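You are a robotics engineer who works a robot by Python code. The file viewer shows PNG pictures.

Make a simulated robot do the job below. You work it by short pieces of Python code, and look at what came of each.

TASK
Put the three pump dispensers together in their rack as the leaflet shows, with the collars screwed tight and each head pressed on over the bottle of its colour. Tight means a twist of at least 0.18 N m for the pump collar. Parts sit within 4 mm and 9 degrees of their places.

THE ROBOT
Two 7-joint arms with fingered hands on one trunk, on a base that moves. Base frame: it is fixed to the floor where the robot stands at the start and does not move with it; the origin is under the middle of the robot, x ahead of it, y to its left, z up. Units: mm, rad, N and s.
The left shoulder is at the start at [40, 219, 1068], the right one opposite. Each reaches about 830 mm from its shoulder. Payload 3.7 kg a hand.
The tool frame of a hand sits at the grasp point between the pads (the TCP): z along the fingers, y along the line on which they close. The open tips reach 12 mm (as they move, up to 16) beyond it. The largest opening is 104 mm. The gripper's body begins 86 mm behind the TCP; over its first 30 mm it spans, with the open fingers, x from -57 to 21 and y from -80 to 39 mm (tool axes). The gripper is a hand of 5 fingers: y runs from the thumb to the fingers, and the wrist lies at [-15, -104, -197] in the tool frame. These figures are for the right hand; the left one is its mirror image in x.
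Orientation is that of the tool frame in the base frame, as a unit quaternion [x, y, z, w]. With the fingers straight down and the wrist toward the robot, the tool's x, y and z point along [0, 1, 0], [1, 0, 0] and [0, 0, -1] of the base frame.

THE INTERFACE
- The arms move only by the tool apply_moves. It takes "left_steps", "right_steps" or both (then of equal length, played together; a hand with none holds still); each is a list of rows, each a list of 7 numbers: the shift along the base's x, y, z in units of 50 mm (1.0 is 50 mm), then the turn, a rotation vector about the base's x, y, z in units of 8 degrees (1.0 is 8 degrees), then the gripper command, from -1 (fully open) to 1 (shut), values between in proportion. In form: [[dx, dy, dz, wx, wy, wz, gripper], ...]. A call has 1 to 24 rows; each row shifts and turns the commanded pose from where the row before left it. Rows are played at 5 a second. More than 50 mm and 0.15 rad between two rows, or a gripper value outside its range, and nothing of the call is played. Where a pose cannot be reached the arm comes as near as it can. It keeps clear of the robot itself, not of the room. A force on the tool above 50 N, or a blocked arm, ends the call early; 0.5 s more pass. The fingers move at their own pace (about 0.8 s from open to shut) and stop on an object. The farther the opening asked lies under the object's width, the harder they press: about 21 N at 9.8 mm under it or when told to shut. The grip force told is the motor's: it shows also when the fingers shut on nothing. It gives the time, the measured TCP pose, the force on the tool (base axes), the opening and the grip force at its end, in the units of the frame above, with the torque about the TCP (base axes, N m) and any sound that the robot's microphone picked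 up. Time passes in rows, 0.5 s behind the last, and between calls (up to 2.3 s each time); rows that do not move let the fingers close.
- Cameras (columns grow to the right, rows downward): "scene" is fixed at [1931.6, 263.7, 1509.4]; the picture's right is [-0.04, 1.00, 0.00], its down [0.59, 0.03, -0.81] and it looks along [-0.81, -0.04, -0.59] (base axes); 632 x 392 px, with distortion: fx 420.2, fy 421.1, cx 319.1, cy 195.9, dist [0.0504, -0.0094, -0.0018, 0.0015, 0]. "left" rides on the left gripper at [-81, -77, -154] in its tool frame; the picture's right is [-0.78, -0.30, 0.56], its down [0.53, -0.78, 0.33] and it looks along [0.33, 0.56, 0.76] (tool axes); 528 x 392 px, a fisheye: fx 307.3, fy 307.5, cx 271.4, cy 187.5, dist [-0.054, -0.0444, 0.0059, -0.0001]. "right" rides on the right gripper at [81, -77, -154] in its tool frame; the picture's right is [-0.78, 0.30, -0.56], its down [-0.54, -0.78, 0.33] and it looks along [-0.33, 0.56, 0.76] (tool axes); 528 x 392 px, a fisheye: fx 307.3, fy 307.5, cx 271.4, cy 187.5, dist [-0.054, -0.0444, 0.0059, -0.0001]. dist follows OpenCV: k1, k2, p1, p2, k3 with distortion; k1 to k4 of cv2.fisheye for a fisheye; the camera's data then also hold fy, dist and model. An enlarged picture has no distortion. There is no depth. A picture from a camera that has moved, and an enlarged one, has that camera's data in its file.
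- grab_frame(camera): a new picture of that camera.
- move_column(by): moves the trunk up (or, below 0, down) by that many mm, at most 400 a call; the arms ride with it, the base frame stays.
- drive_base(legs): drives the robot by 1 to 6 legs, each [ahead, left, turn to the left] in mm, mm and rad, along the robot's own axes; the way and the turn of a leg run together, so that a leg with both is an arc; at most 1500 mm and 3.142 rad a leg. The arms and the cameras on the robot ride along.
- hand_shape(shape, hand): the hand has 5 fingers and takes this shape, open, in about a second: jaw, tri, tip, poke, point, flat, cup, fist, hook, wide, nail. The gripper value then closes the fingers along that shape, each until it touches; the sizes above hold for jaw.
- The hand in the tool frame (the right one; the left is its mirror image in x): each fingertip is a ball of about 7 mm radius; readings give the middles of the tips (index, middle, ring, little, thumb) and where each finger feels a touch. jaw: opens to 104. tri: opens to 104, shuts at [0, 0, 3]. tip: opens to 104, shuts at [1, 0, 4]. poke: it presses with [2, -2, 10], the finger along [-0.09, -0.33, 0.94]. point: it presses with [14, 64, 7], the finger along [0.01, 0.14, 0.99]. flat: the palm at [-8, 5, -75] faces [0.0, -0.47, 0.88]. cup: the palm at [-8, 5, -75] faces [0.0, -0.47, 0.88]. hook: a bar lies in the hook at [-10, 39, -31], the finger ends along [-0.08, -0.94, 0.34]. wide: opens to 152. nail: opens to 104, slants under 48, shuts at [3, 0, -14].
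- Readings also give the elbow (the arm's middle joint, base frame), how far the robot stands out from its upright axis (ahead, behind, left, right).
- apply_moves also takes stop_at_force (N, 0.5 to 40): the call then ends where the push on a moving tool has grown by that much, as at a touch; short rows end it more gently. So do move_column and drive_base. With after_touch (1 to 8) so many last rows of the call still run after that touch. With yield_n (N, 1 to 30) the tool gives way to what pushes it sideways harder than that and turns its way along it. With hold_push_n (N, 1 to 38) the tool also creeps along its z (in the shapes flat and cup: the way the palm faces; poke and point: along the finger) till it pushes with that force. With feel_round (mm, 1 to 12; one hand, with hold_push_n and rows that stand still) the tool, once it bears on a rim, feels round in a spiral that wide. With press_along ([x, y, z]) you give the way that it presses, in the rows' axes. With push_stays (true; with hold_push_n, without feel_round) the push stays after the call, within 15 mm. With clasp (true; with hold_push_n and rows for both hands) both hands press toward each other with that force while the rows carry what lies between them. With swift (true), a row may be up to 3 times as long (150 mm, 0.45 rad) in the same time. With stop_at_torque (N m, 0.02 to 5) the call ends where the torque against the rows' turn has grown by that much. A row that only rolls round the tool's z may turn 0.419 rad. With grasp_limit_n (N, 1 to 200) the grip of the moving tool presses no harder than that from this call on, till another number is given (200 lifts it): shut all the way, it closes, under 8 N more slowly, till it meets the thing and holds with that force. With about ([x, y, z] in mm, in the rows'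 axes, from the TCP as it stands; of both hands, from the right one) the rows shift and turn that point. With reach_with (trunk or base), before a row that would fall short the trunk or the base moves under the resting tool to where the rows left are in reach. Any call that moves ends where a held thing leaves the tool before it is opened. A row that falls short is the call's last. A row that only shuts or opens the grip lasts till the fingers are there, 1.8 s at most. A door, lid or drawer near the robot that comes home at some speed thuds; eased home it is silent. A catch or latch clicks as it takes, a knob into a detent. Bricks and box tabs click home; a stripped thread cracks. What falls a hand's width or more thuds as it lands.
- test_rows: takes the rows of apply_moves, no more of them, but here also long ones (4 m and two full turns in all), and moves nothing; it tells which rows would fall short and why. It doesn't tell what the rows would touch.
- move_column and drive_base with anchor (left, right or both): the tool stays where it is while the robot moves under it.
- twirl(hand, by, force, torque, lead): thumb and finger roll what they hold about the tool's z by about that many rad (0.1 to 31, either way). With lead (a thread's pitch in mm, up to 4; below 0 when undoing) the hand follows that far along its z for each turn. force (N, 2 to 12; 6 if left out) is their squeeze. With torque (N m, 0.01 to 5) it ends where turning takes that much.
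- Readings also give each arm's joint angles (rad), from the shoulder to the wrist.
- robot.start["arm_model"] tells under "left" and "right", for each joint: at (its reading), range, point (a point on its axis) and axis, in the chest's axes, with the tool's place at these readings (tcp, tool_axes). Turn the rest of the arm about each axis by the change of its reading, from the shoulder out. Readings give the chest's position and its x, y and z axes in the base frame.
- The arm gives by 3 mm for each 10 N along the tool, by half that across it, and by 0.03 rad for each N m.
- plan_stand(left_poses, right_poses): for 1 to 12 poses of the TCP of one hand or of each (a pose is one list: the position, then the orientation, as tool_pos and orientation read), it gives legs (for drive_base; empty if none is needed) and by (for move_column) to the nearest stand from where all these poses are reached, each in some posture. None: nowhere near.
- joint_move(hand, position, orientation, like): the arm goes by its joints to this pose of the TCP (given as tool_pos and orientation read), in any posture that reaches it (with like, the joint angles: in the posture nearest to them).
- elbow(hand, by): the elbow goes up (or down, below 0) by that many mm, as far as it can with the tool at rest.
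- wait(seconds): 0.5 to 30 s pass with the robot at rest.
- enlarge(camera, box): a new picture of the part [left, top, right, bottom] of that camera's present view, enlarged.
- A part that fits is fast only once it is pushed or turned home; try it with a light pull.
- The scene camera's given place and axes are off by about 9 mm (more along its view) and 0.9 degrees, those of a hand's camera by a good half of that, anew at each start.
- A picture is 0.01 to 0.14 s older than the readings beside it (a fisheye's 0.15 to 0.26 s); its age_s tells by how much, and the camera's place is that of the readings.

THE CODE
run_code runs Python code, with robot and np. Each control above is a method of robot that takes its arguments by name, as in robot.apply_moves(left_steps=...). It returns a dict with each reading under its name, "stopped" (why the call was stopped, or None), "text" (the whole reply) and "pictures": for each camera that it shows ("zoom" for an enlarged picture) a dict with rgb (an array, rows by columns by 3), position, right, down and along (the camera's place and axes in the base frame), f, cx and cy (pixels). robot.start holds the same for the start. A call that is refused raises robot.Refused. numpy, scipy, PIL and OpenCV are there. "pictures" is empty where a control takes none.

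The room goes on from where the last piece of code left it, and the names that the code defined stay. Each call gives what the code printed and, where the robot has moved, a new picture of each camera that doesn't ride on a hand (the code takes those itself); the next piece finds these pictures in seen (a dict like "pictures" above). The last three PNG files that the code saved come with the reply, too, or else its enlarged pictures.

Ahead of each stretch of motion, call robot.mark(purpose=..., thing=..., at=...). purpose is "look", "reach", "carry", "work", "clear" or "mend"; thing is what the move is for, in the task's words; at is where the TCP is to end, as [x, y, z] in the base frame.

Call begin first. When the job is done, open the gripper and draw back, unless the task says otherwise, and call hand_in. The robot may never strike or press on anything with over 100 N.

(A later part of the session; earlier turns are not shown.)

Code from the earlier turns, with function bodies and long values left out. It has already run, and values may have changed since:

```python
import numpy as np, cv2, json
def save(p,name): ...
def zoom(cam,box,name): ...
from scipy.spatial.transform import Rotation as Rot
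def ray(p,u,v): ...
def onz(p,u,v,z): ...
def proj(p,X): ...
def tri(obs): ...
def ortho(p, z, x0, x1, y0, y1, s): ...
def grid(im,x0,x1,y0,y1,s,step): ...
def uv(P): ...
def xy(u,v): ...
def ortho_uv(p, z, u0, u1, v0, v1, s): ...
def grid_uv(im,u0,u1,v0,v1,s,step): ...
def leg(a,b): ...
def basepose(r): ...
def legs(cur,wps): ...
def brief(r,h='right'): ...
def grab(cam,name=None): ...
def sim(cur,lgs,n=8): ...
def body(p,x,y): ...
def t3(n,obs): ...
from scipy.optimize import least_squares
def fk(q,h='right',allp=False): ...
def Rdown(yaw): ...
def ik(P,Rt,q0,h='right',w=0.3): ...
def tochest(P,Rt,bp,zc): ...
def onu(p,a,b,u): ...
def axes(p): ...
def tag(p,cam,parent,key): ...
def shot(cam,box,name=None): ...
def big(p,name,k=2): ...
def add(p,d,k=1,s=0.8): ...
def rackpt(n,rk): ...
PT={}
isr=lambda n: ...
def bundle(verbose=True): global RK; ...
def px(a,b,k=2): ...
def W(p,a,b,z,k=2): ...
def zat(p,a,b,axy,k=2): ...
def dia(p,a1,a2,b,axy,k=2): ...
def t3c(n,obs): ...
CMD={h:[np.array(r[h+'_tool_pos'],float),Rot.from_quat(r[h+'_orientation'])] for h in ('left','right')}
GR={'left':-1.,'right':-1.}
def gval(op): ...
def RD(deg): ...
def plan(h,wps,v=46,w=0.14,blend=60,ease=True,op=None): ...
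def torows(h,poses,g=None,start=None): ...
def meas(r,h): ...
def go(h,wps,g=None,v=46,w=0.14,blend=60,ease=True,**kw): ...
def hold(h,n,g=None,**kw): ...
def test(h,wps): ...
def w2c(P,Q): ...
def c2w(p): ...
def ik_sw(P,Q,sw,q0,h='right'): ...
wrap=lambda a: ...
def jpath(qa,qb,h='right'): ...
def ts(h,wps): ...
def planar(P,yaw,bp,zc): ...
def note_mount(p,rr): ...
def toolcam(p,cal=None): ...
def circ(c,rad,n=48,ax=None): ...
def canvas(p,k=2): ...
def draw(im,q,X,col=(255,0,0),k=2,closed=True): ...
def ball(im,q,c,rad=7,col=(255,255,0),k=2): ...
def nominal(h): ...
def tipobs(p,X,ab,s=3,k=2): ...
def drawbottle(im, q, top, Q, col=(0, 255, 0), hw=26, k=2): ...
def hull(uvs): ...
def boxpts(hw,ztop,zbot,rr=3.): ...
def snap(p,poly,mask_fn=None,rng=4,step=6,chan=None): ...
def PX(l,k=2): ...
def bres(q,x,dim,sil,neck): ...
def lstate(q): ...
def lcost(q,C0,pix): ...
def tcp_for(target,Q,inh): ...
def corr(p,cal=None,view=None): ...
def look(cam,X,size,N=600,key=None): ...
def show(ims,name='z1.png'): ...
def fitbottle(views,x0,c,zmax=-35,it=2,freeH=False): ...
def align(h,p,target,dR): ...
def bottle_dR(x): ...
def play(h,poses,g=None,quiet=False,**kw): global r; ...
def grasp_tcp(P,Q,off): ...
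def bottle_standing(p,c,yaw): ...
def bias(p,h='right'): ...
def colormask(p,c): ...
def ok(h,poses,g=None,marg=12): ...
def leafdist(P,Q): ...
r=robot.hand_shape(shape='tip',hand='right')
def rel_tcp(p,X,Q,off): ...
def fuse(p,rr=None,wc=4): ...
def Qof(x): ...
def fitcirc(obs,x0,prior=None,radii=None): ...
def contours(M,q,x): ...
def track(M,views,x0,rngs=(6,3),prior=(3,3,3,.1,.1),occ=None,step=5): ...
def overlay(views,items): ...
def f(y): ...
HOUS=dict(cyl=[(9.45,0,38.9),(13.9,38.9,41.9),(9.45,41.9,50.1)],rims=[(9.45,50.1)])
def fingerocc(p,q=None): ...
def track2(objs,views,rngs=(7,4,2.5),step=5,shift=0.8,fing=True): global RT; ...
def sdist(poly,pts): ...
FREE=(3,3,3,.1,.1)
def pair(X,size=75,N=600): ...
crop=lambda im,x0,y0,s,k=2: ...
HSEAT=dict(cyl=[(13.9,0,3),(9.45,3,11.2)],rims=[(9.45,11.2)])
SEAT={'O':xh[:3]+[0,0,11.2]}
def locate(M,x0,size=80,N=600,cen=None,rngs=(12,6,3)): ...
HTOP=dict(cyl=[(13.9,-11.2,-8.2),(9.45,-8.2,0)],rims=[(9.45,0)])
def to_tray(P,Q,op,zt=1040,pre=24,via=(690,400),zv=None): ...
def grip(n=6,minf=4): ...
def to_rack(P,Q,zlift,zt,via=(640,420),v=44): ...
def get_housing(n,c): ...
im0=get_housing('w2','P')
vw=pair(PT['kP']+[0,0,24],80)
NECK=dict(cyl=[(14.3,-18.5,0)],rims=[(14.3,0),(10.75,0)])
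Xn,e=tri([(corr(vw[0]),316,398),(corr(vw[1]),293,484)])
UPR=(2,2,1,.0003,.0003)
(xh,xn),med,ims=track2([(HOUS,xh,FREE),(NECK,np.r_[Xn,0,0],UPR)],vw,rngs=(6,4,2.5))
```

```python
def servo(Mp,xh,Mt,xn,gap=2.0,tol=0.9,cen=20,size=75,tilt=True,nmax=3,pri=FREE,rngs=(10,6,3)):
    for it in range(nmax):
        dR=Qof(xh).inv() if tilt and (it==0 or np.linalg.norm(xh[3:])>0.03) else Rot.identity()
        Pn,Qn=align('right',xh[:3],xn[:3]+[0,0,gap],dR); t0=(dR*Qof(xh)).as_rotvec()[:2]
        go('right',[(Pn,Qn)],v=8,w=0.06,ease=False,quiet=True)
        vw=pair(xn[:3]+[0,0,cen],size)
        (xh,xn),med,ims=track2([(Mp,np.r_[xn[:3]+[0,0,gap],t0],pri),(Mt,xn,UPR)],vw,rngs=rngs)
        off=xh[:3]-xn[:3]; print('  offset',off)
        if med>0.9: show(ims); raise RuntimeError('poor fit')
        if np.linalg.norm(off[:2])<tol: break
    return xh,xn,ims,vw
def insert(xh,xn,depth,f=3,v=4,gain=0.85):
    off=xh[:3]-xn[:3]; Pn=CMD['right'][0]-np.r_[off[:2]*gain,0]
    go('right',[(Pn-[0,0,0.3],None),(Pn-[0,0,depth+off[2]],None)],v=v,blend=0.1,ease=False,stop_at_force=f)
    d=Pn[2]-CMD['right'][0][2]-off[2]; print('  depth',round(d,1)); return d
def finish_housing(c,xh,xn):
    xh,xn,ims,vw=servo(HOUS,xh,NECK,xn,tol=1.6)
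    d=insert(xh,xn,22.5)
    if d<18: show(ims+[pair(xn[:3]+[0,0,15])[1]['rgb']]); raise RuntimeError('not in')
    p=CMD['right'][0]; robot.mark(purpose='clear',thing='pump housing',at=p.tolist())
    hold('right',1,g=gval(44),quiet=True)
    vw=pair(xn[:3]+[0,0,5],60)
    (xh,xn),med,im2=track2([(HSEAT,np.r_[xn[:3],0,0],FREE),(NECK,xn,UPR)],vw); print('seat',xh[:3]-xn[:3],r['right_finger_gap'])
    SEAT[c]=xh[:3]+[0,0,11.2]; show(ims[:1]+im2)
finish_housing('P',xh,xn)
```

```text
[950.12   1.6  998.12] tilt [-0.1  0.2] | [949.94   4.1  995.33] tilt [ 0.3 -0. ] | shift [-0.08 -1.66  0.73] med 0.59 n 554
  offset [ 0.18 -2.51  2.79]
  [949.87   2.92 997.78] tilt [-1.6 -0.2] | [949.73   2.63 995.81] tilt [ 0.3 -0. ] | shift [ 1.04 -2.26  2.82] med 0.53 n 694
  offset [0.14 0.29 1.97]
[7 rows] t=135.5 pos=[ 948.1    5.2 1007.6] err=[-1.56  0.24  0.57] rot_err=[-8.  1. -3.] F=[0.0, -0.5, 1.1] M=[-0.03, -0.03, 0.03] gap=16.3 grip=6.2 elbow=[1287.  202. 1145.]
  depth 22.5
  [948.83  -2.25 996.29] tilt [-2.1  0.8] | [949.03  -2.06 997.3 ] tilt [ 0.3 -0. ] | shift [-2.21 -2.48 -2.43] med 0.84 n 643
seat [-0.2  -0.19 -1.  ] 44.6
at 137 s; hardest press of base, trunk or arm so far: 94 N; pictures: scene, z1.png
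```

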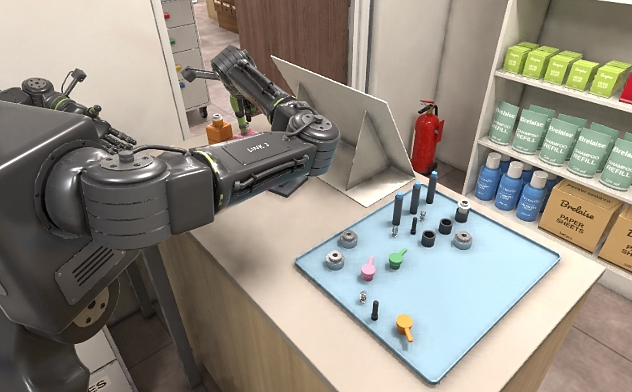

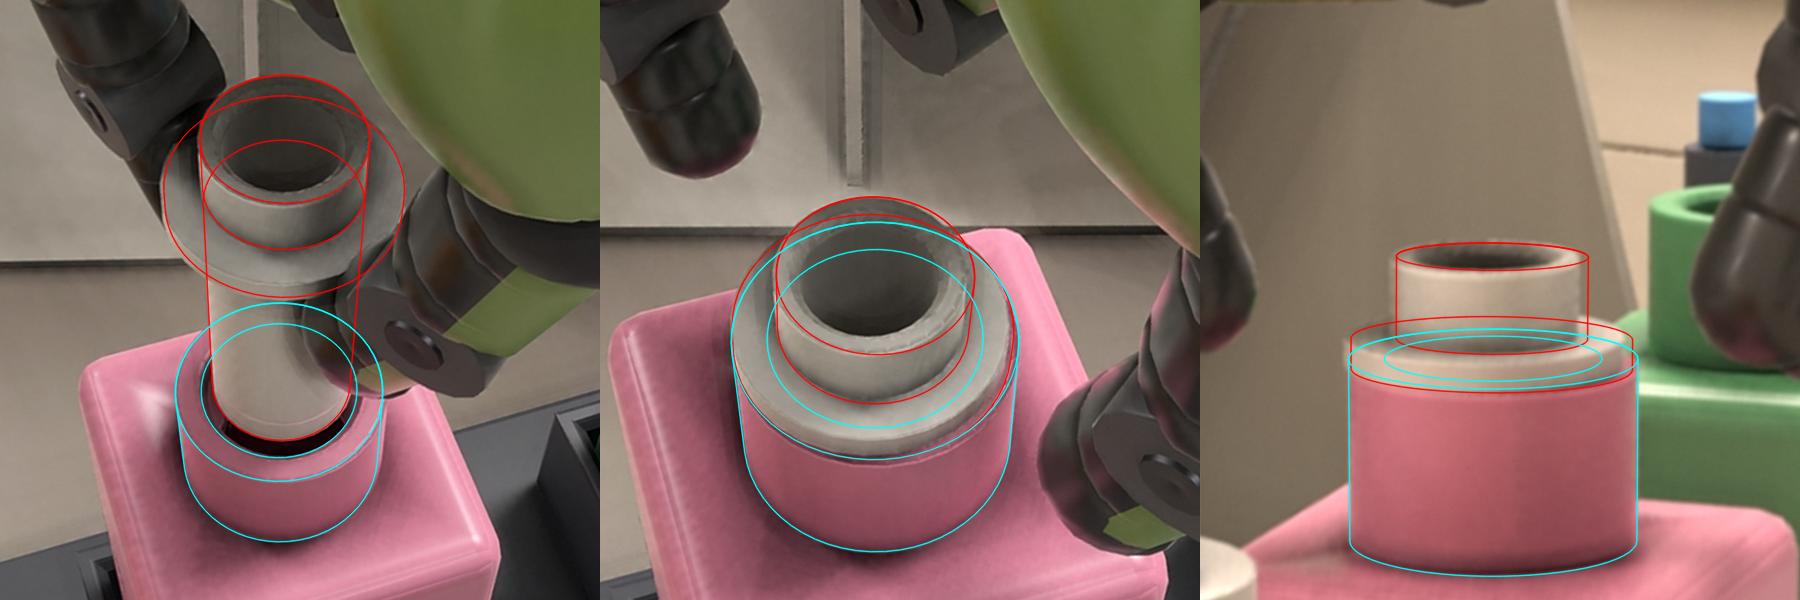

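```python
def vis_samples(M,q,x,O,step=5):
    nc=len(M['cyl']); C=contours(M,q,x); C32=[c.astype(np.float32) for c in C]; P_,N_=[],[]
    for i,c in enumerate(C):
        if i in M.get('skip',()): continue
        oth=([C32[j] for j in range(nc) if j!=i] if i<nc else [C32[j] for j in range(nc) if M['cyl'][j][2]>M['rims'][i-nc][1]+0.1])+O
        P=np.r_[c,c[:1]]; s=np.r_[0,np.cumsum(np.linalg.norm(np.diff(P,axis=0),axis=1))]; k=np.arange(0,s[-1],step)
        f=lambda k:np.c_[np.interp(k%s[-1],s,P[:,0]),np.interp(k%s[-1],s,P[:,1])]
        a=f(k); t=f(k+1.5)-f(k-1.5); t/=np.linalg.norm(t,axis=1)[:,None]
        m=np.array([all(cv2.pointPolygonTest(o,(float(u),float(v)),True)<-2 for o in oth) for u,v in a],bool)
        P_.append(a[m]); N_.append(np.c_[t[m,1],-t[m,0]])
    return np.concatenate(P_),np.concatenate(N_),C32[:nc]
def grads(p):
    if 'g' not in p:
        im=cv2.GaussianBlur(np.sqrt(p['rgb'].astype(np.float32))*16,(0,0),1.2); p['g']=(cv2.Sobel(im,cv2.CV_32F,1,0)/8,cv2.Sobel(im,cv2.CV_32F,0,1)/8)
    return p['g']
def search2d(p,P,Nn,piv,R=24,angs=(0,),cap=5.):
    gx,gy=grads(p); H,Wd=gx.shape[:2]; best=(-1,); d=np.arange(-R,R+1,1.5); DX,DY=np.meshgrid(d,d); D=np.c_[DX.ravel(),DY.ravel()]
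    for a in angs:
        Rm=np.array([[np.cos(a),-np.sin(a)],[np.sin(a),np.cos(a)]]); Pp=(P-piv)@Rm.T+piv; n=Nn@Rm.T
        X=np.clip(np.round(Pp[None]+D[:,None]).astype(int),0,[Wd-1,H-1]); a_,b_=gx[X[...,1],X[...,0]],gy[X[...,1],X[...,0]]
        gn=np.linalg.norm(a_*n[None,:,0,None]+b_*n[None,:,1,None],axis=2); gt=np.linalg.norm(-a_*n[None,:,1,None]+b_*n[None,:,0,None],axis=2)
        sc=np.minimum(np.maximum(gn-gt,0),cap).mean(1); i=sc.argmax()
        if sc[i]>best[0]: best=(sc[i],D[i],a)
    return best
def track3(objs,views,R=24,rngs=(3,2),step=5,fing=True,angs=np.radians(np.arange(-7,7.1,1.4)),verbose=True):
    """coarse 2D search per view and object, then the joint edge fit; the last object sets the gauge"""
    global RT
    RT=views[0]['tool']; q0=[corr(p) for p in views]; cons=[]
    for vi,(p,q) in enumerate(zip(views,q0)):
        O=[c.astype(np.float32) for c in fingerocc(p,q)] if fing else []
        for oi,(M,x,pr) in enumerate(objs):
            P,Nn,C=vis_samples(M,q,x,O,7); z0=min(c[1] for c in M['cyl']); z1=max(c[2] for c in M['cyl'])
            loc=np.array([[0,0,z0],[0,0,z1]]) if pr[3]>0.01 else np.array([[0,0,0.]]); ends=proj(q,x[:3]+Qof(x).apply(loc)); piv=ends.mean(0)
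            sc,d,a=search2d(p,P,Nn,piv,R,angs if pr[3]>0.01 else (0,)); Rm=np.array([[np.cos(a),-np.sin(a)],[np.sin(a),np.cos(a)]])
            cons.append((vi,oi,loc,(ends-piv)@Rm.T+piv+d)); O+=[((c-piv)@Rm.T+piv+d).astype(np.float32) for c in C]
    X0=np.concatenate([o[1] for o in objs]+[np.zeros(3)]); PR=np.concatenate([o[2] for o in objs]+[np.full(3,1.2 if len(views)>1 and len(objs)>1 else 1e-3)])
    def cams(x):
        q=dict(q0[0]); q['position']=q['position']+x[-3:]; return [q]+q0[1:]
    def f(x):
        qs=cams(x); return np.concatenate([(proj(qs[vi],x[5*oi:5*oi+3]+Qof(x[5*oi:5*oi+5]).apply(loc))-t).ravel()/1.5 for vi,oi,loc,t in cons]+[(x-X0)/PR])
    x=least_squares(f,X0,x_scale=np.minimum(PR,1)).x
    for rng in rngs:
        E=[]
        for vi,(p,q) in enumerate(zip(views,cams(x))):
            O=[c.astype(np.float32) for c in fingerocc(p,q0[vi])] if fing else []
            for oi,(M,_,_) in enumerate(objs):
                nc=len(M['cyl']); C=contours(M,q,x[5*oi:5*oi+5]); C32=[c.astype(np.float32) for c in C]
                for i,c in enumerate(C):
                    if i in M.get('skip',()): continue
                    oth=[C32[j] for j in range(nc) if j!=i] if i<nc else [C32[j] for j in range(nc) if M['cyl'][j][2]>M['rims'][i-nc][1]+0.1]
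                    e=snap(p,c,lambda a:all(cv2.pointPolygonTest(o,(float(a[0]),float(a[1])),True)<-2 for o in oth+O),rng,step)
                    if len(e): E.append((vi,oi,i,e))
                O+=C32[:nc]
        def f(x):
            qs=cams(x); Cs={}
            for vi,oi,i,e in E:
                if (vi,oi) not in Cs: Cs[vi,oi]=contours(objs[oi][0],qs[vi],x[5*oi:5*oi+5])
            d=np.concatenate([sdist(Cs[vi,oi][i],e) for vi,oi,i,e in E]); return np.r_[d/np.sqrt(1+d*d/4)/5,(x-X0)/PR]
        s=least_squares(f,x,x_scale=np.minimum(PR,1),max_nfev=10); x=s.x
    ims=[p['rgb'].copy() for p in views]
    for vi,q in enumerate(cams(x)):
        for oi,(M,_,_) in enumerate(objs):
            for c in contours(M,q,x[5*oi:5*oi+5]): cv2.polylines(ims[vi],[np.round(c*16).astype(np.int32)],True,[(255,0,0),(0,255,255),(255,255,0)][oi],1,cv2.LINE_AA,4)
    xs=[x[5*i:5*i+5] for i in range(len(objs))]; med=float(np.median(np.abs(s.fun[:-len(x)]))*5)
    if verbose: print('  '+' | '.join(f'{v[:3]} tilt {np.degrees(v[3:]).round(1)}' for v in xs),'| shift',x[-3:],'med',round(med,2),'n',len(s.fun))
    return xs,med,ims
import time; t0=time.time()
(xh,xn),med,ims=track3([(HOUS,np.r_[PT['kP']+[0,0,8],0,0],FREE),(NECK,np.r_[PT['kP'],0,0],UPR)],vw,R=32); print(time.time()-t0,xh[:3]-xn[:3])
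TOPM=dict(cyl=[(13.9,-11.2,-8.2),(9.45,-8.2,0)],rims=[(9.45,0),(7.1,0)])
v2=pair(PT['kP']+[0,0,6],60)
(xt,),med,im2=track3([(TOPM,np.r_[PT['kP']+[0,0,11.2],0,0],UPR)],v2,R=40); SEAT['P']=xt[:3]
show([ims[0]]+im2)
```

```text
[ 951.55   -0.23 1004.55] tilt [-1.  -3.4] | [949.97   3.05 995.65] tilt [0. 0.] | shift [-0.46 -0.59 -0.29] med 0.56 n 840
6.272663116455078 [ 1.58 -3.28  8.89]
  [ 949.1     1.8  1006.78] tilt [0. 0.] | shift [-0. -0. -0.] med 0.59 n 436
at 137 s; hardest press of base, trunk or arm so far: 94 N; pictures: z1.png
```

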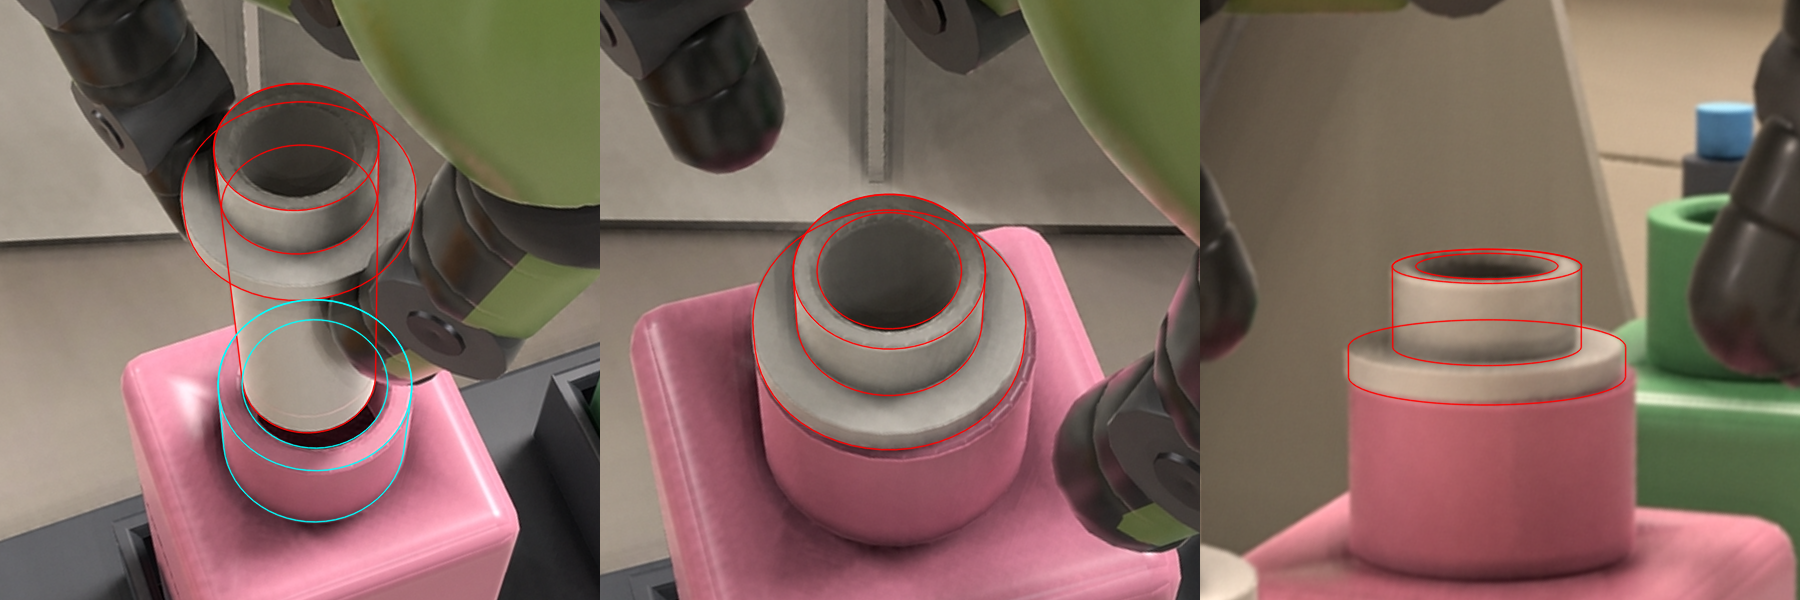

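```python
def locate(M,x0,size=80,N=600,cen=None,R=24):
    p=look('right',x0[:3] if cen is None else cen,size,N)
    (x,),med,ims=track3([(M,np.array(x0,float),(3,3,.02,.0005,.0005))],[p],R=R)
    return x,med,p,ims[0]
def servo(Mp,xh,Mt,xn,gap=2.0,tol=0.9,cen=20,size=75,tilt=True,nmax=3,pri=FREE,R=20,maxmed=0.9):
    for it in range(nmax):
        dR=Qof(xh).inv() if tilt and np.linalg.norm(xh[3:])>(0.012 if it==0 else 0.03) else Rot.identity()
        Pn,Qn=align('right',xh[:3],xn[:3]+[0,0,gap],dR); t0=(dR*Qof(xh)).as_rotvec()[:2]
        go('right',[(Pn,Qn)],v=8,w=0.06,ease=False,quiet=True)
        vw=pair(xn[:3]+[0,0,cen],size)
        (xh,xn),med,ims=track3([(Mp,np.r_[xn[:3]+[0,0,gap],t0],pri),(Mt,xn,UPR)],vw,R=R,angs=np.radians([-2.4,-1.2,0,1.2,2.4]))
        off=xh[:3]-xn[:3]; print('  offset',off); globals().update(VW=vw,XH=xh,XN=xn,IMS=ims)
        if med>maxmed: show(ims); raise RuntimeError('poor fit')
        if np.linalg.norm(off[:2])<tol: break
    return xh,xn,ims,vw
def get_housing(n,c):
    Qg=RD(145); Pg=grasp_tcp(PT[n]-[0,0,15.7],Qg,[0.3,0,3.5])
    robot.mark(purpose='reach',thing='pump housing',at=Pg.tolist())
    to_tray(Pg,Qg,44,pre=30,via=(720,390))
    x,med,p,im=locate(HTOP,np.r_[PT[n],0,0]); assert med<1.0 and np.linalg.norm(x[:2]-PT[n][:2])<4
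    Pg=grasp_tcp(x[:3]-[0,0,15.7],Qg,[0.3,0,3.5])+bias(p)*[1,1,0]
    go('right',[(Pg,Qg)],v=14,g=[gval(44),gval(44),gval(38),gval(34)])
    grip(6)
    Qp=Rot.from_rotvec([0,0.058,0])*RD(180); Pp=grasp_tcp(PT['k'+c]+[0,2.5,6],Qp,[0,-2.3,35])
    robot.mark(purpose='carry',thing='pump housing',at=(Pp-[0,0,30]).tolist())
    go('right',[(Pg+[0,0,28],None)],v=14,ease=False,quiet=True)
    to_rack(Pp,Qp,1020,1058,via=(720,400))
    return im
im0=get_housing('w1','G')
vw=pair(PT['kG']+[0,0,24],80)
(xh,xn),med,ims=track3([(HOUS,np.r_[PT['kG']+[0,2,6],0,0],FREE),(NECK,np.r_[PT['kG']+[0,2,0],0,0],UPR)],vw,R=32); show(ims); print(xh[:3]-xn[:3])
```

```text
leaflet clearance 71
[18 rows] t=141.8 pos=[1141.1  534.8  930.6] err=[-0.31 -0.8  -1.32] rot_err=[-1.  6.  3.] F=[-0.5, 0.9, -0.2] M=[0.02, -0.01, -0.01] gap=44.6 grip=0.0 elbow=[1473.  312. 1143.]
  [1140.24  536.92  914.12] tilt [0. 0.] | shift [ 0. -0. -0.] med 0.53 n 202
[4 rows] t=143.0 pos=[1138.6  536.7  902. ] err=[-2.02 -1.    0.08] rot_err=[-5.  6.  3.] F=[0.0, -0.4, -0.2] M=[0.0, 0.01, 0.02] gap=35.8 grip=4.6 elbow=[1467.  309. 1130.]
[2 rows] t=144.3 pos=[1139.   536.9  902.2] err=[-1.62 -0.8   0.28] rot_err=[-5.  6.  3.] F=[-0.2, 0.6, 0.0] M=[-0.04, -0.04, 0.02] gap=20.5 grip=5.9 elbow=[1467.  309. 1130.]
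   tips [0.6, 13.6, 3.1] [-0.1, -15.7, 1.6] touch [[-0.5, 10.8, -0.1], None, None, None, [1.2, -10.1, -0.8]]
leaflet clearance 55
[18 rows] t=149.3 pos=[ 997.    89.1 1037.5] err=[-0.36 -1.96  0.23] rot_err=[-7.  3. -3.] F=[0.5, 0.3, -0.2] M=[0.0, 0.01, -0.04] gap=17.3 grip=6.0 elbow=[1351.  262. 1153.]
  [ 996.63   90.02 1005.14] tilt [ 1.1 -0.7] | [997.95  89.83 995.78] tilt [0. 0.] | shift [-0.75  0.58  0.61] med 0.57 n 665
[-1.32  0.19  9.36]
at 149 s; hardest press of base, trunk or arm so far: 94 N; pictures: scene, z1.png
```

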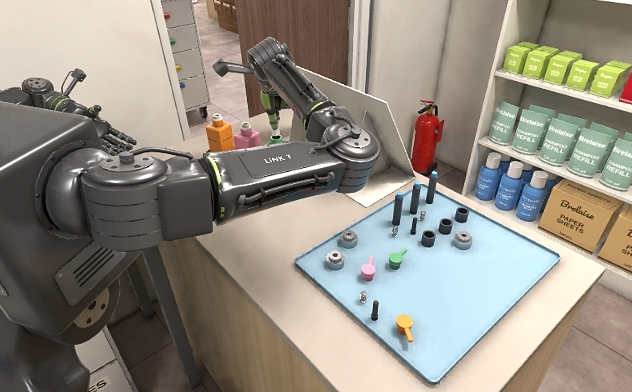

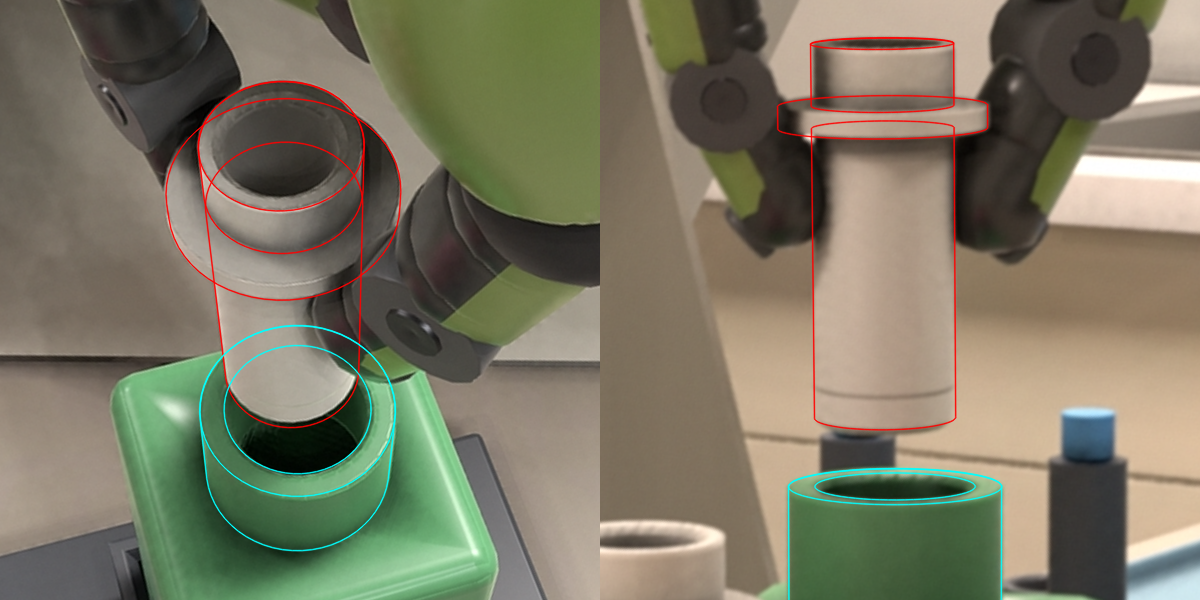

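```python
_t3=track3
def track3(objs,views,**kw):
    kw.setdefault('rngs',(7,4,2)); return _t3(objs,views,**kw)
(xh,xn),med,ims=track3([(HOUS,np.r_[PT['kG']+[0,2,6],0,0],FREE),(NECK,np.r_[PT['kG']+[0,2,0],0,0],UPR)],vw,R=32); print(xh[:3]-xn[:3])
xh,xn,ims,vw=servo(HOUS,xh,NECK,xn,tol=1.6)
d=insert(xh,xn,22.5)
if d<18: show(ims+[pair(xn[:3]+[0,0,15])[1]['rgb']]); raise RuntimeError('not in')
robot.mark(purpose='clear',thing='pump housing',at=CMD['right'][0].tolist())
hold('right',1,g=gval(44),quiet=True)
v2=pair(PT['kG']+[0,0,6],60)
(xt,),med,im2=track3([(TOPM,np.r_[xn[:3]+[0,0,11.2],0,0],UPR)],v2,R=40); SEAT['G']=xt[:3]; print(SEAT)
show([ims[0]]+im2)
```

```text
[ 996.64   89.97 1005.14] tilt [ 1.  -0.7] | [997.94  89.81 995.79] tilt [0. 0.] | shift [-0.73  0.56  0.68] med 0.53 n 669
[-1.31  0.17  9.35]
  [996.93  90.6  996.42] tilt [0.6 0.5] | [997.77  89.55 995.68] tilt [ 0. -0.] | shift [-0.36  0.05  0.47] med 0.39 n 651
  offset [-0.84  1.05  0.74]
[7 rows] t=152.7 pos=[ 999.3   89.7 1006.3] err=[-0.47 -0.87 -0.34] rot_err=[-4.  2. -2.] F=[0.8, -0.7, 0.4] M=[0.0, 0.01, -0.01] gap=17.4 grip=5.6 elbow=[1360.  264. 1135.]
  depth 22.5
  [ 997.73   89.62 1007.15] tilt [-0.  0.] | shift [ 0. -0. -0.] med 0.54 n 472
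{'O': array([ 902.01,  -85.2 , 1006.73]), 'P': array([ 949.1 ,    1.8 , 1006.78]), 'G': array([ 997.73,   89.62, 1007.15])}
at 154 s; hardest press of base, trunk or arm so far: 94 N; pictures: scene, z1.png
```

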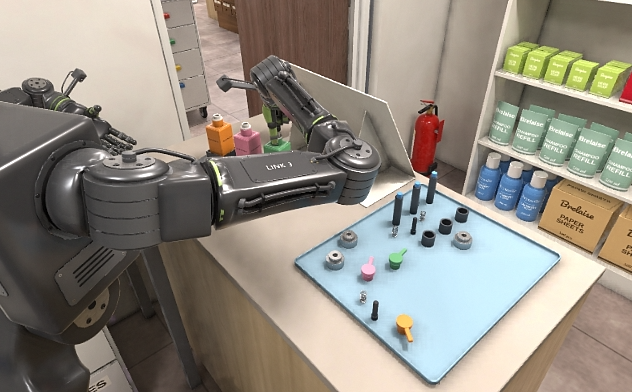

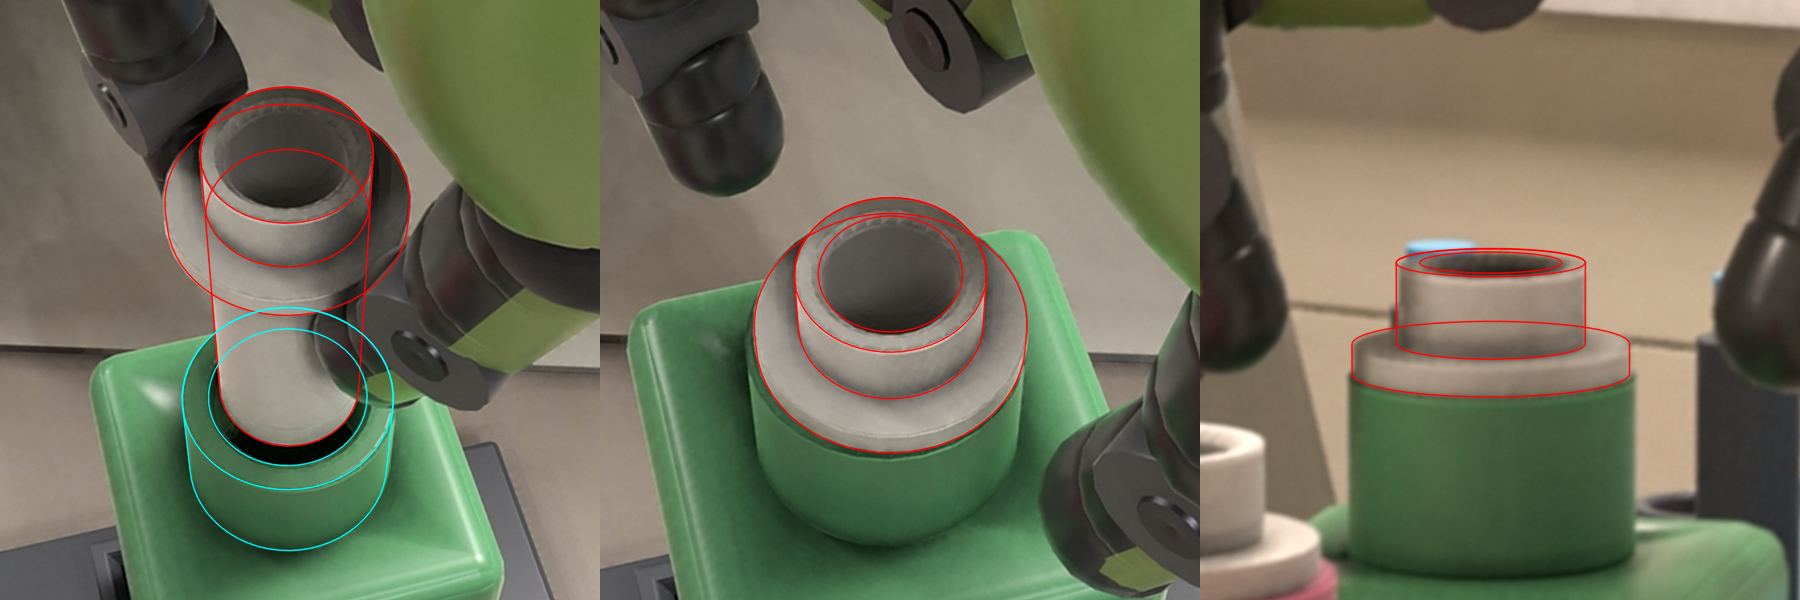

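```python
TUBETOP=dict(cyl=[(9.0,-45,-10.7),(6.05,-10.7,0)],rims=[(6.05,0),(9.0,-10.7)])
def reach_part(thing,n,M,yaw,dz,op,pre=24,via=(690,400),zt=1045,size=70,off=(0.3,0)):
    Qg=RD(yaw); Pg=grasp_tcp(PT[n]+[0,0,dz],Qg,[*off,0])
    robot.mark(purpose='reach',thing=thing,at=Pg.tolist())
    to_tray(Pg,Qg,op,pre=pre,via=via,zt=zt)
    x,med,p,im=locate(M,np.r_[PT[n],0,0],size=size,R=30); print('  moved by',x[:2]-PT[n][:2],'bias',bias(p))
    return grasp_tcp(x[:3]+[0,0,dz],Qg,[*off,0])+bias(p)*[1,1,0],Qg,med,im,x
Pg,Qg,med,im,xt=reach_part('dip tube','t3',TUBETOP,170,0.8,32,pre=16)
Lt=look('left',PT['t3']+[0,0,5],80,600,key='Lp'); show([im,Lt]); print(Pg,PT['t3'])
```

```text
leaflet clearance 23
[12 rows] t=157.7 pos=[1160.6  382.5  966.5] err=[-2.67 -1.31 -1.27] rot_err=[-6.  0.  0.] F=[-0.8, -1.0, 0.5] M=[-0.02, -0.02, -0.01] gap=33.6 grip=0.1 elbow=[1554.  323. 1173.]
  [1162.54  383.5   950.97] tilt [-0.  0.] | shift [0. 0. 0.] med 0.27 n 237
  moved by [-0.67 -0.02] bias [0.75 0.3  0.17]
[1163.34  384.09  951.77] [1163.21  383.51  950.97]
at 158 s; hardest press of base, trunk or arm so far: 94 N; pictures: scene, z1.png
```

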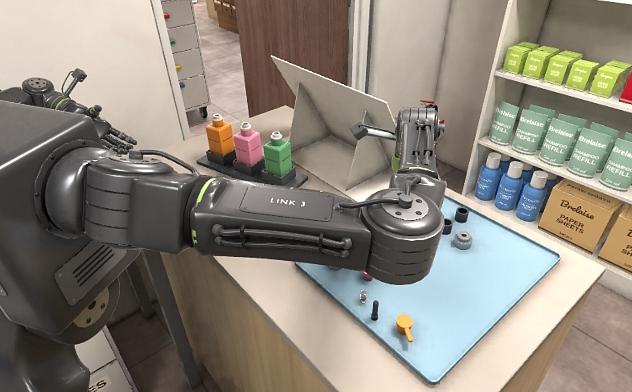

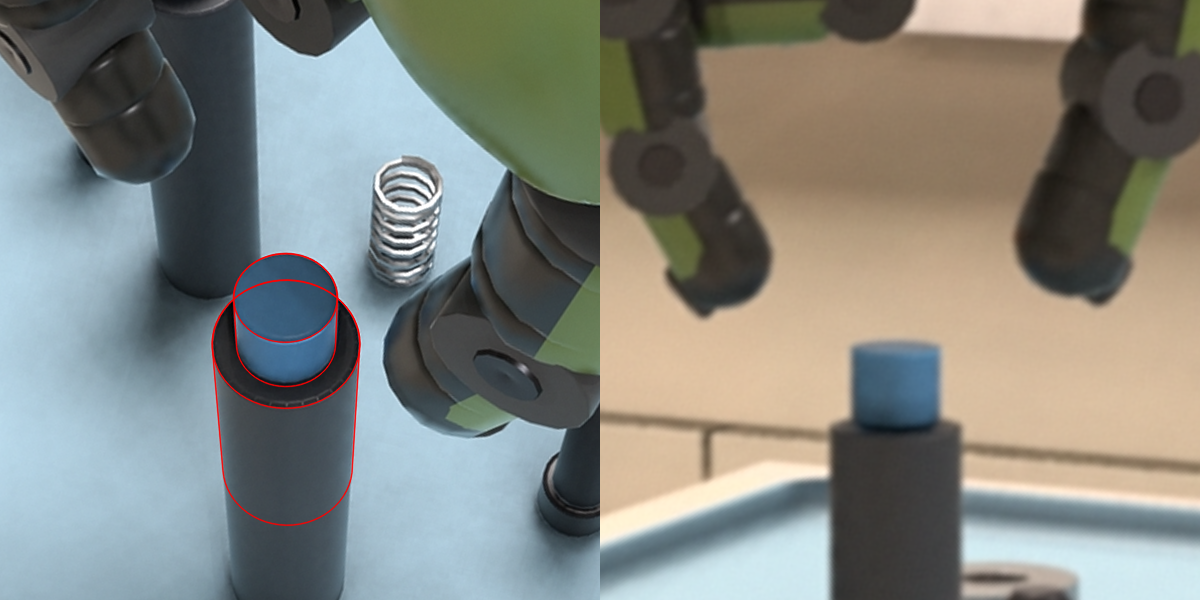

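```python
go('right',[(Pg-[0,0,0.5],Qg)],v=10,g=[gval(30),gval(24),gval(20)])
grip(4,3)
Lt=look('left',PT['t3'],60,400,key='Lp'); Rt_=look('right',PT['t3'],60,400)
Qp=RD(180); Pp=np.r_[SEAT['O'][:2],SEAT['O'][2]+88+9]
robot.mark(purpose='carry',thing='dip tube',at=(SEAT['O']+[0,0,12]).tolist())
c=CMD['right'][0]
go('right',[(c+[0,0,92],None)],v=25)
Lu=look('left',PT['t3']+[0,0,45],130,400,key='Lp'); show([Rt_,Lt,Lu])
```

```text
[2 rows] t=158.6 pos=[1162.1  384.1  951.9] err=[-1.24  0.01  0.63] rot_err=[-6.  0.  0.] F=[0.1, -0.3, -1.0] M=[-0.03, 0.02, -0.01] gap=30.2 grip=3.8 elbow=[1556.  322. 1171.]
[2 rows] t=160.4 pos=[1162.9  383.2  951.8] err=[-0.44 -0.89  0.53] rot_err=[-6.  0.  0.] F=[-0.6, -1.2, 0.2] M=[0.02, -0.01, -0.04] gap=7.6 grip=4.4 elbow=[1555.  323. 1170.]
   tips [1.2, 10.3, 3.6] [-0.6, -11.3, 3.0] touch [[-1.0, 5.1, 4.5], None, None, None, [-1.2, -6.3, 3.6]]
[6 rows] t=162.0 pos=[1163.2  382.3 1043.5] err=[-0.14 -1.79  0.23] rot_err=[-6. -2.  0.] F=[-0.6, -0.7, -0.3] M=[0.01, 0.03, 0.0] gap=7.4 grip=4.3 elbow=[1549.  323. 1180.]
at 162 s; hardest press of base, trunk or arm so far: 94 N; pictures: scene, z1.png
```

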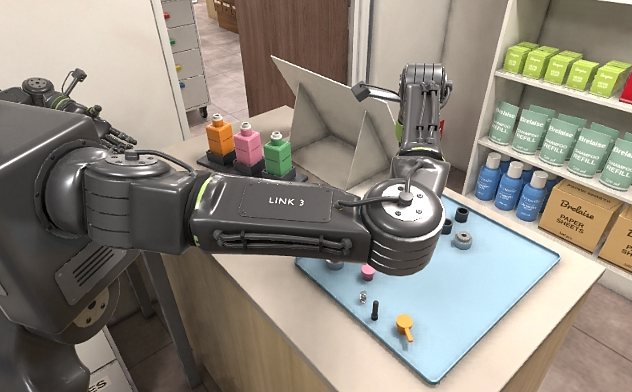

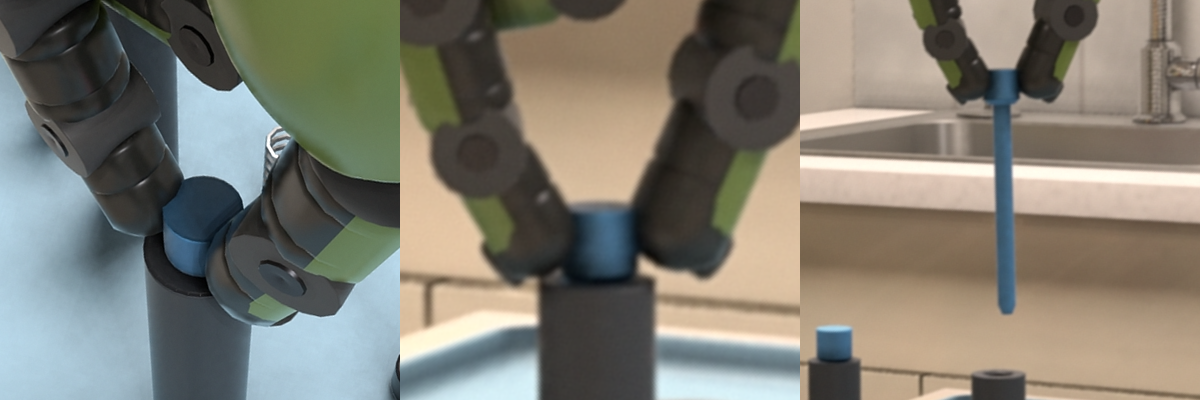

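```python
TUBE=dict(cyl=[(2.9,1.0,68.2),(6.0,68.2,79.6)],rims=[(6.0,79.6)])
def carry_hi(P,Q,zt,via=(640,420),z1=None):
    c=CMD['right'][0]
    wps=[(np.r_[c[:2],z1],None)] if z1 else []
    wps+=[(np.r_[xy(*via),zt],Rot.from_rotvec((Q*CMD['right'][1].inv()).as_rotvec()*0.5)*CMD['right'][1]),(np.r_[P[:2],zt],Q),(P,None)]
    return play('right',ok('right',plan('right',wps,v=44,blend=([20] if z1 else [])+[100,10])))
Pp=np.r_[SEAT['O'][:2],SEAT['O'][2]+79.6+6]
carry_hi(Pp,Qp,1105,via=(670,410))
vw=pair(SEAT['O']+[0,0,36],115,700)
(xh,xn),med,ims=track3([(TUBE,np.r_[SEAT['O']+[0,0,6],0,0],FREE),(TOPM,np.r_[SEAT['O'],0,0],UPR)],vw,R=28); show(ims); print(xh[:3]-xn[:3])
```

```text
leaflet clearance 22
[16 rows] t=166.3 pos=[ 903.8  -84.3 1092. ] err=[ 1.79  0.9  -0.33] rot_err=[-6. -3. -1.] F=[0.1, 0.4, 0.0] M=[-0.02, 0.02, -0.02] gap=7.3 grip=4.1 elbow=[1232.  103. 1205.]
  [ 902.82  -83.18 1011.67] tilt [-0.3 -1.2] | [ 901.96  -84.79 1006.81] tilt [0. 0.] | shift [-1.32 -0.16  0.35] med 0.55 n 535
[0.85 1.61 4.85]
at 166 s; hardest press of base, trunk or arm so far: 94 N; pictures: scene, z1.png
```

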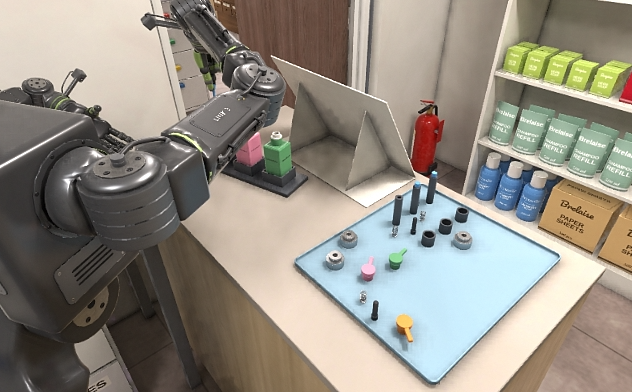

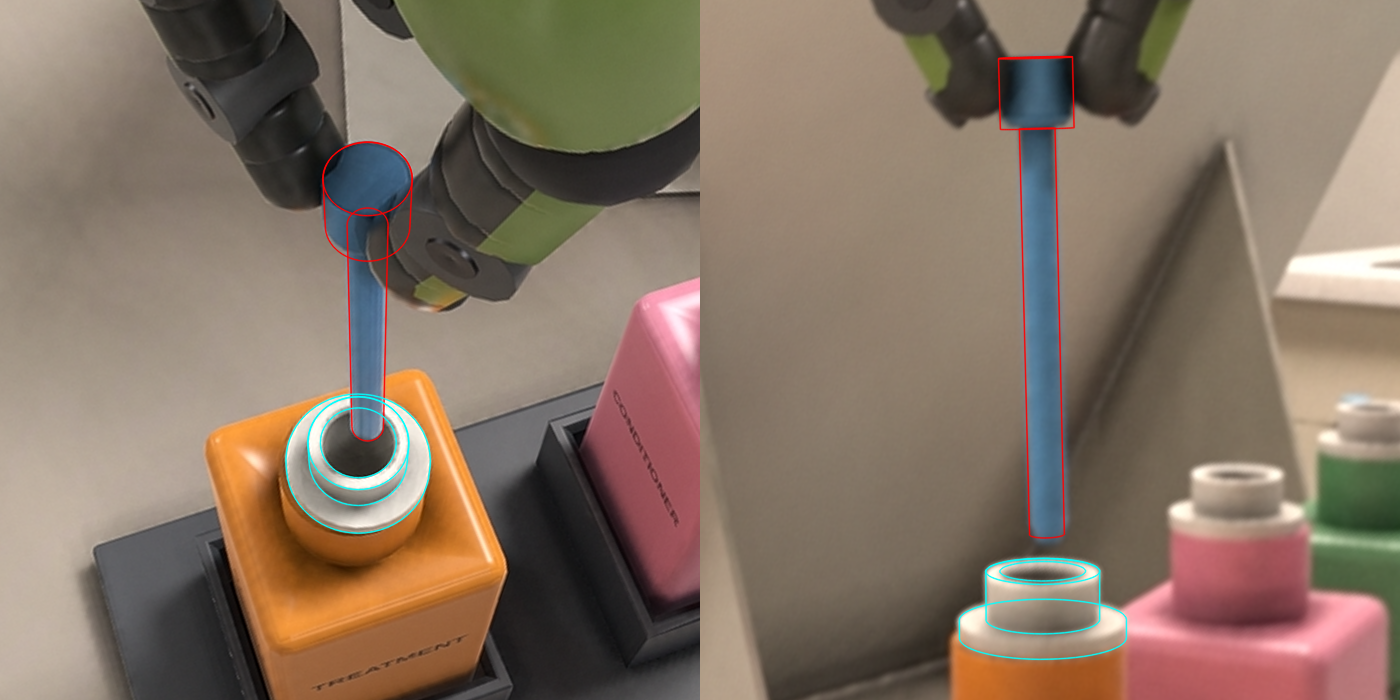

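```python
def tube_in(xh,xn):
    Pn,Qn=align('right',xh[:3],xn[:3]+[0,0,1],Qof(xh).inv())
    go('right',[(Pn,Qn),(Pn-[0,0,37],None)],v=12,blend=1,quiet=True)
    TV=dict(cyl=[(2.9,38,68.2),(6.0,68.2,79.6)],rims=[(6.0,79.6)])
    vw=pair(xn[:3]+[0,0,18],75)
    (xh,xn),med,ims=track3([(TV,np.r_[xn[:3]-[0,0,36],0,0],(3,3,1.5,.03,.03)),(TOPM,xn,UPR)],vw,R=18,angs=np.radians([-2,-1,0,1,2]))
    tip=xh[:3]-xn[:3]; head=xh[:3]+Qof(xh).apply([0,0,70])-xn[:3]; print('  tip',tip,'head',head)
    if med>0.9: show(ims); raise RuntimeError('poor fit')
    off=(tip+head)/2; c=CMD['right'][0]-np.r_[off[:2]*0.9,0]; need=68.2+tip[2]
    go('right',[(c-[0,0,1],None),(c-[0,0,need+0.5],None)],v=4,blend=0.1,ease=False,stop_at_force=2.5)
    left=need-(c[2]-CMD['right'][0][2]); print('  head above rim',round(left,1))
    return left,xn,ims
left,xn,ims=tube_in(xh,xn)
vw=pair(xn[:3]+[0,0,4],50); show(ims[:1]+vw)
```

```text
[902.94 -85.37 969.76] tilt [-0.5 -0.3] | [ 902.03  -84.57 1006.2 ] tilt [-0.  0.] | shift [ 0.05  0.12 -0.6 ] med 0.52 n 502
  tip [  0.91  -0.8  -36.44] head [ 0.59 -0.2  33.56]
[9 rows] t=170.9 pos=[ 900.1  -86.7 1020.5] err=[-2.07  0.14  1.3 ] rot_err=[-6. -1. -3.] F=[-0.3, 0.4, 0.7] M=[0.01, -0.02, 0.0] gap=7.3 grip=3.9 elbow=[1238.  108. 1164.]
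  head above rim -0.5
at 171 s; hardest press of base, trunk or arm so far: 94 N; pictures: scene, z1.png
```

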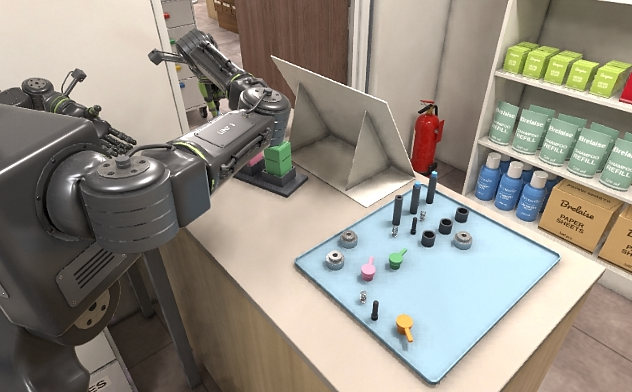

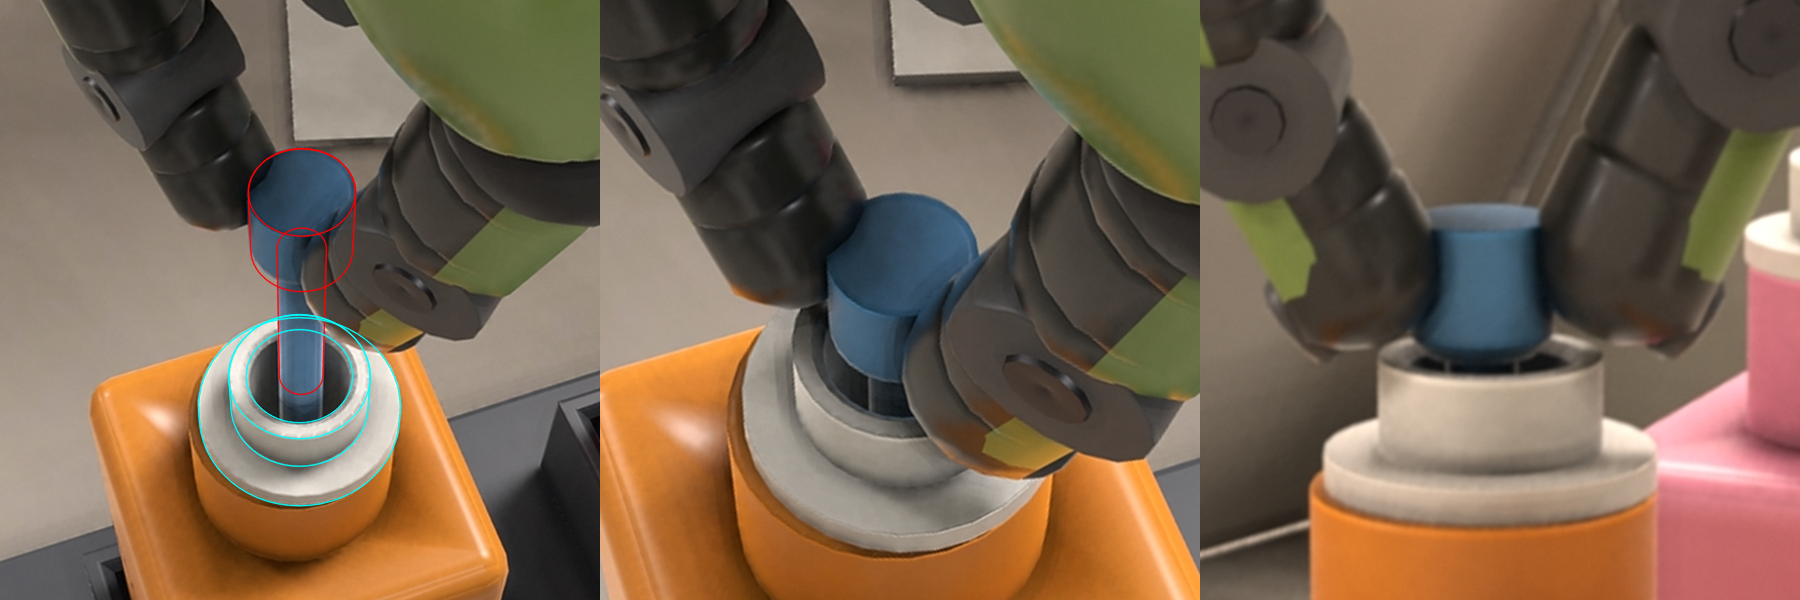

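```python
THEAD=dict(cyl=[(6.0,1.0,11.4)],rims=[(6.0,11.4)])
def tube_release(xn,vw=None):
    vw=vw or pair(xn[:3]+[0,0,4],50)
    (xh,xn),med,ims=track3([(THEAD,np.r_[xn[:3]+[0,0,0.5],0,0],(2,2,1,.005,.005)),(TOPM,xn,UPR)],vw,R=26)
    off=xh[:3]-xn[:3]; print('  head off',off); assert np.linalg.norm(off[:2])<3 and off[2]<3
    if np.linalg.norm(off[:2])>0.7: go('right',[(CMD['right'][0]-np.r_[off[:2]*0.9,0.3],None)],quiet=True)
    robot.mark(purpose='clear',thing='dip tube',at=CMD['right'][0].tolist())
    hold('right',1,g=gval(30),quiet=True)
    vw=pair(xn[:3],50,450); return xn,ims,vw
xn,ims,vw=tube_release(xn,vw); show([cv2.resize(ims[0],(450,450))]+vw); print(r['text'].split('\n')[-1],r['right_finger_gap'])
```

```text
[ 901.4   -84.57 1006.88] tilt [0.1 0. ] | [ 902.16  -85.2  1006.77] tilt [-0.  0.] | shift [-0.52  0.1  -0.39] med 0.62 n 462
  head off [-0.76  0.63  0.12]
stops so far: 1 29.2
at 173 s; hardest press of base, trunk or arm so far: 94 N; pictures: scene, z1.png
```

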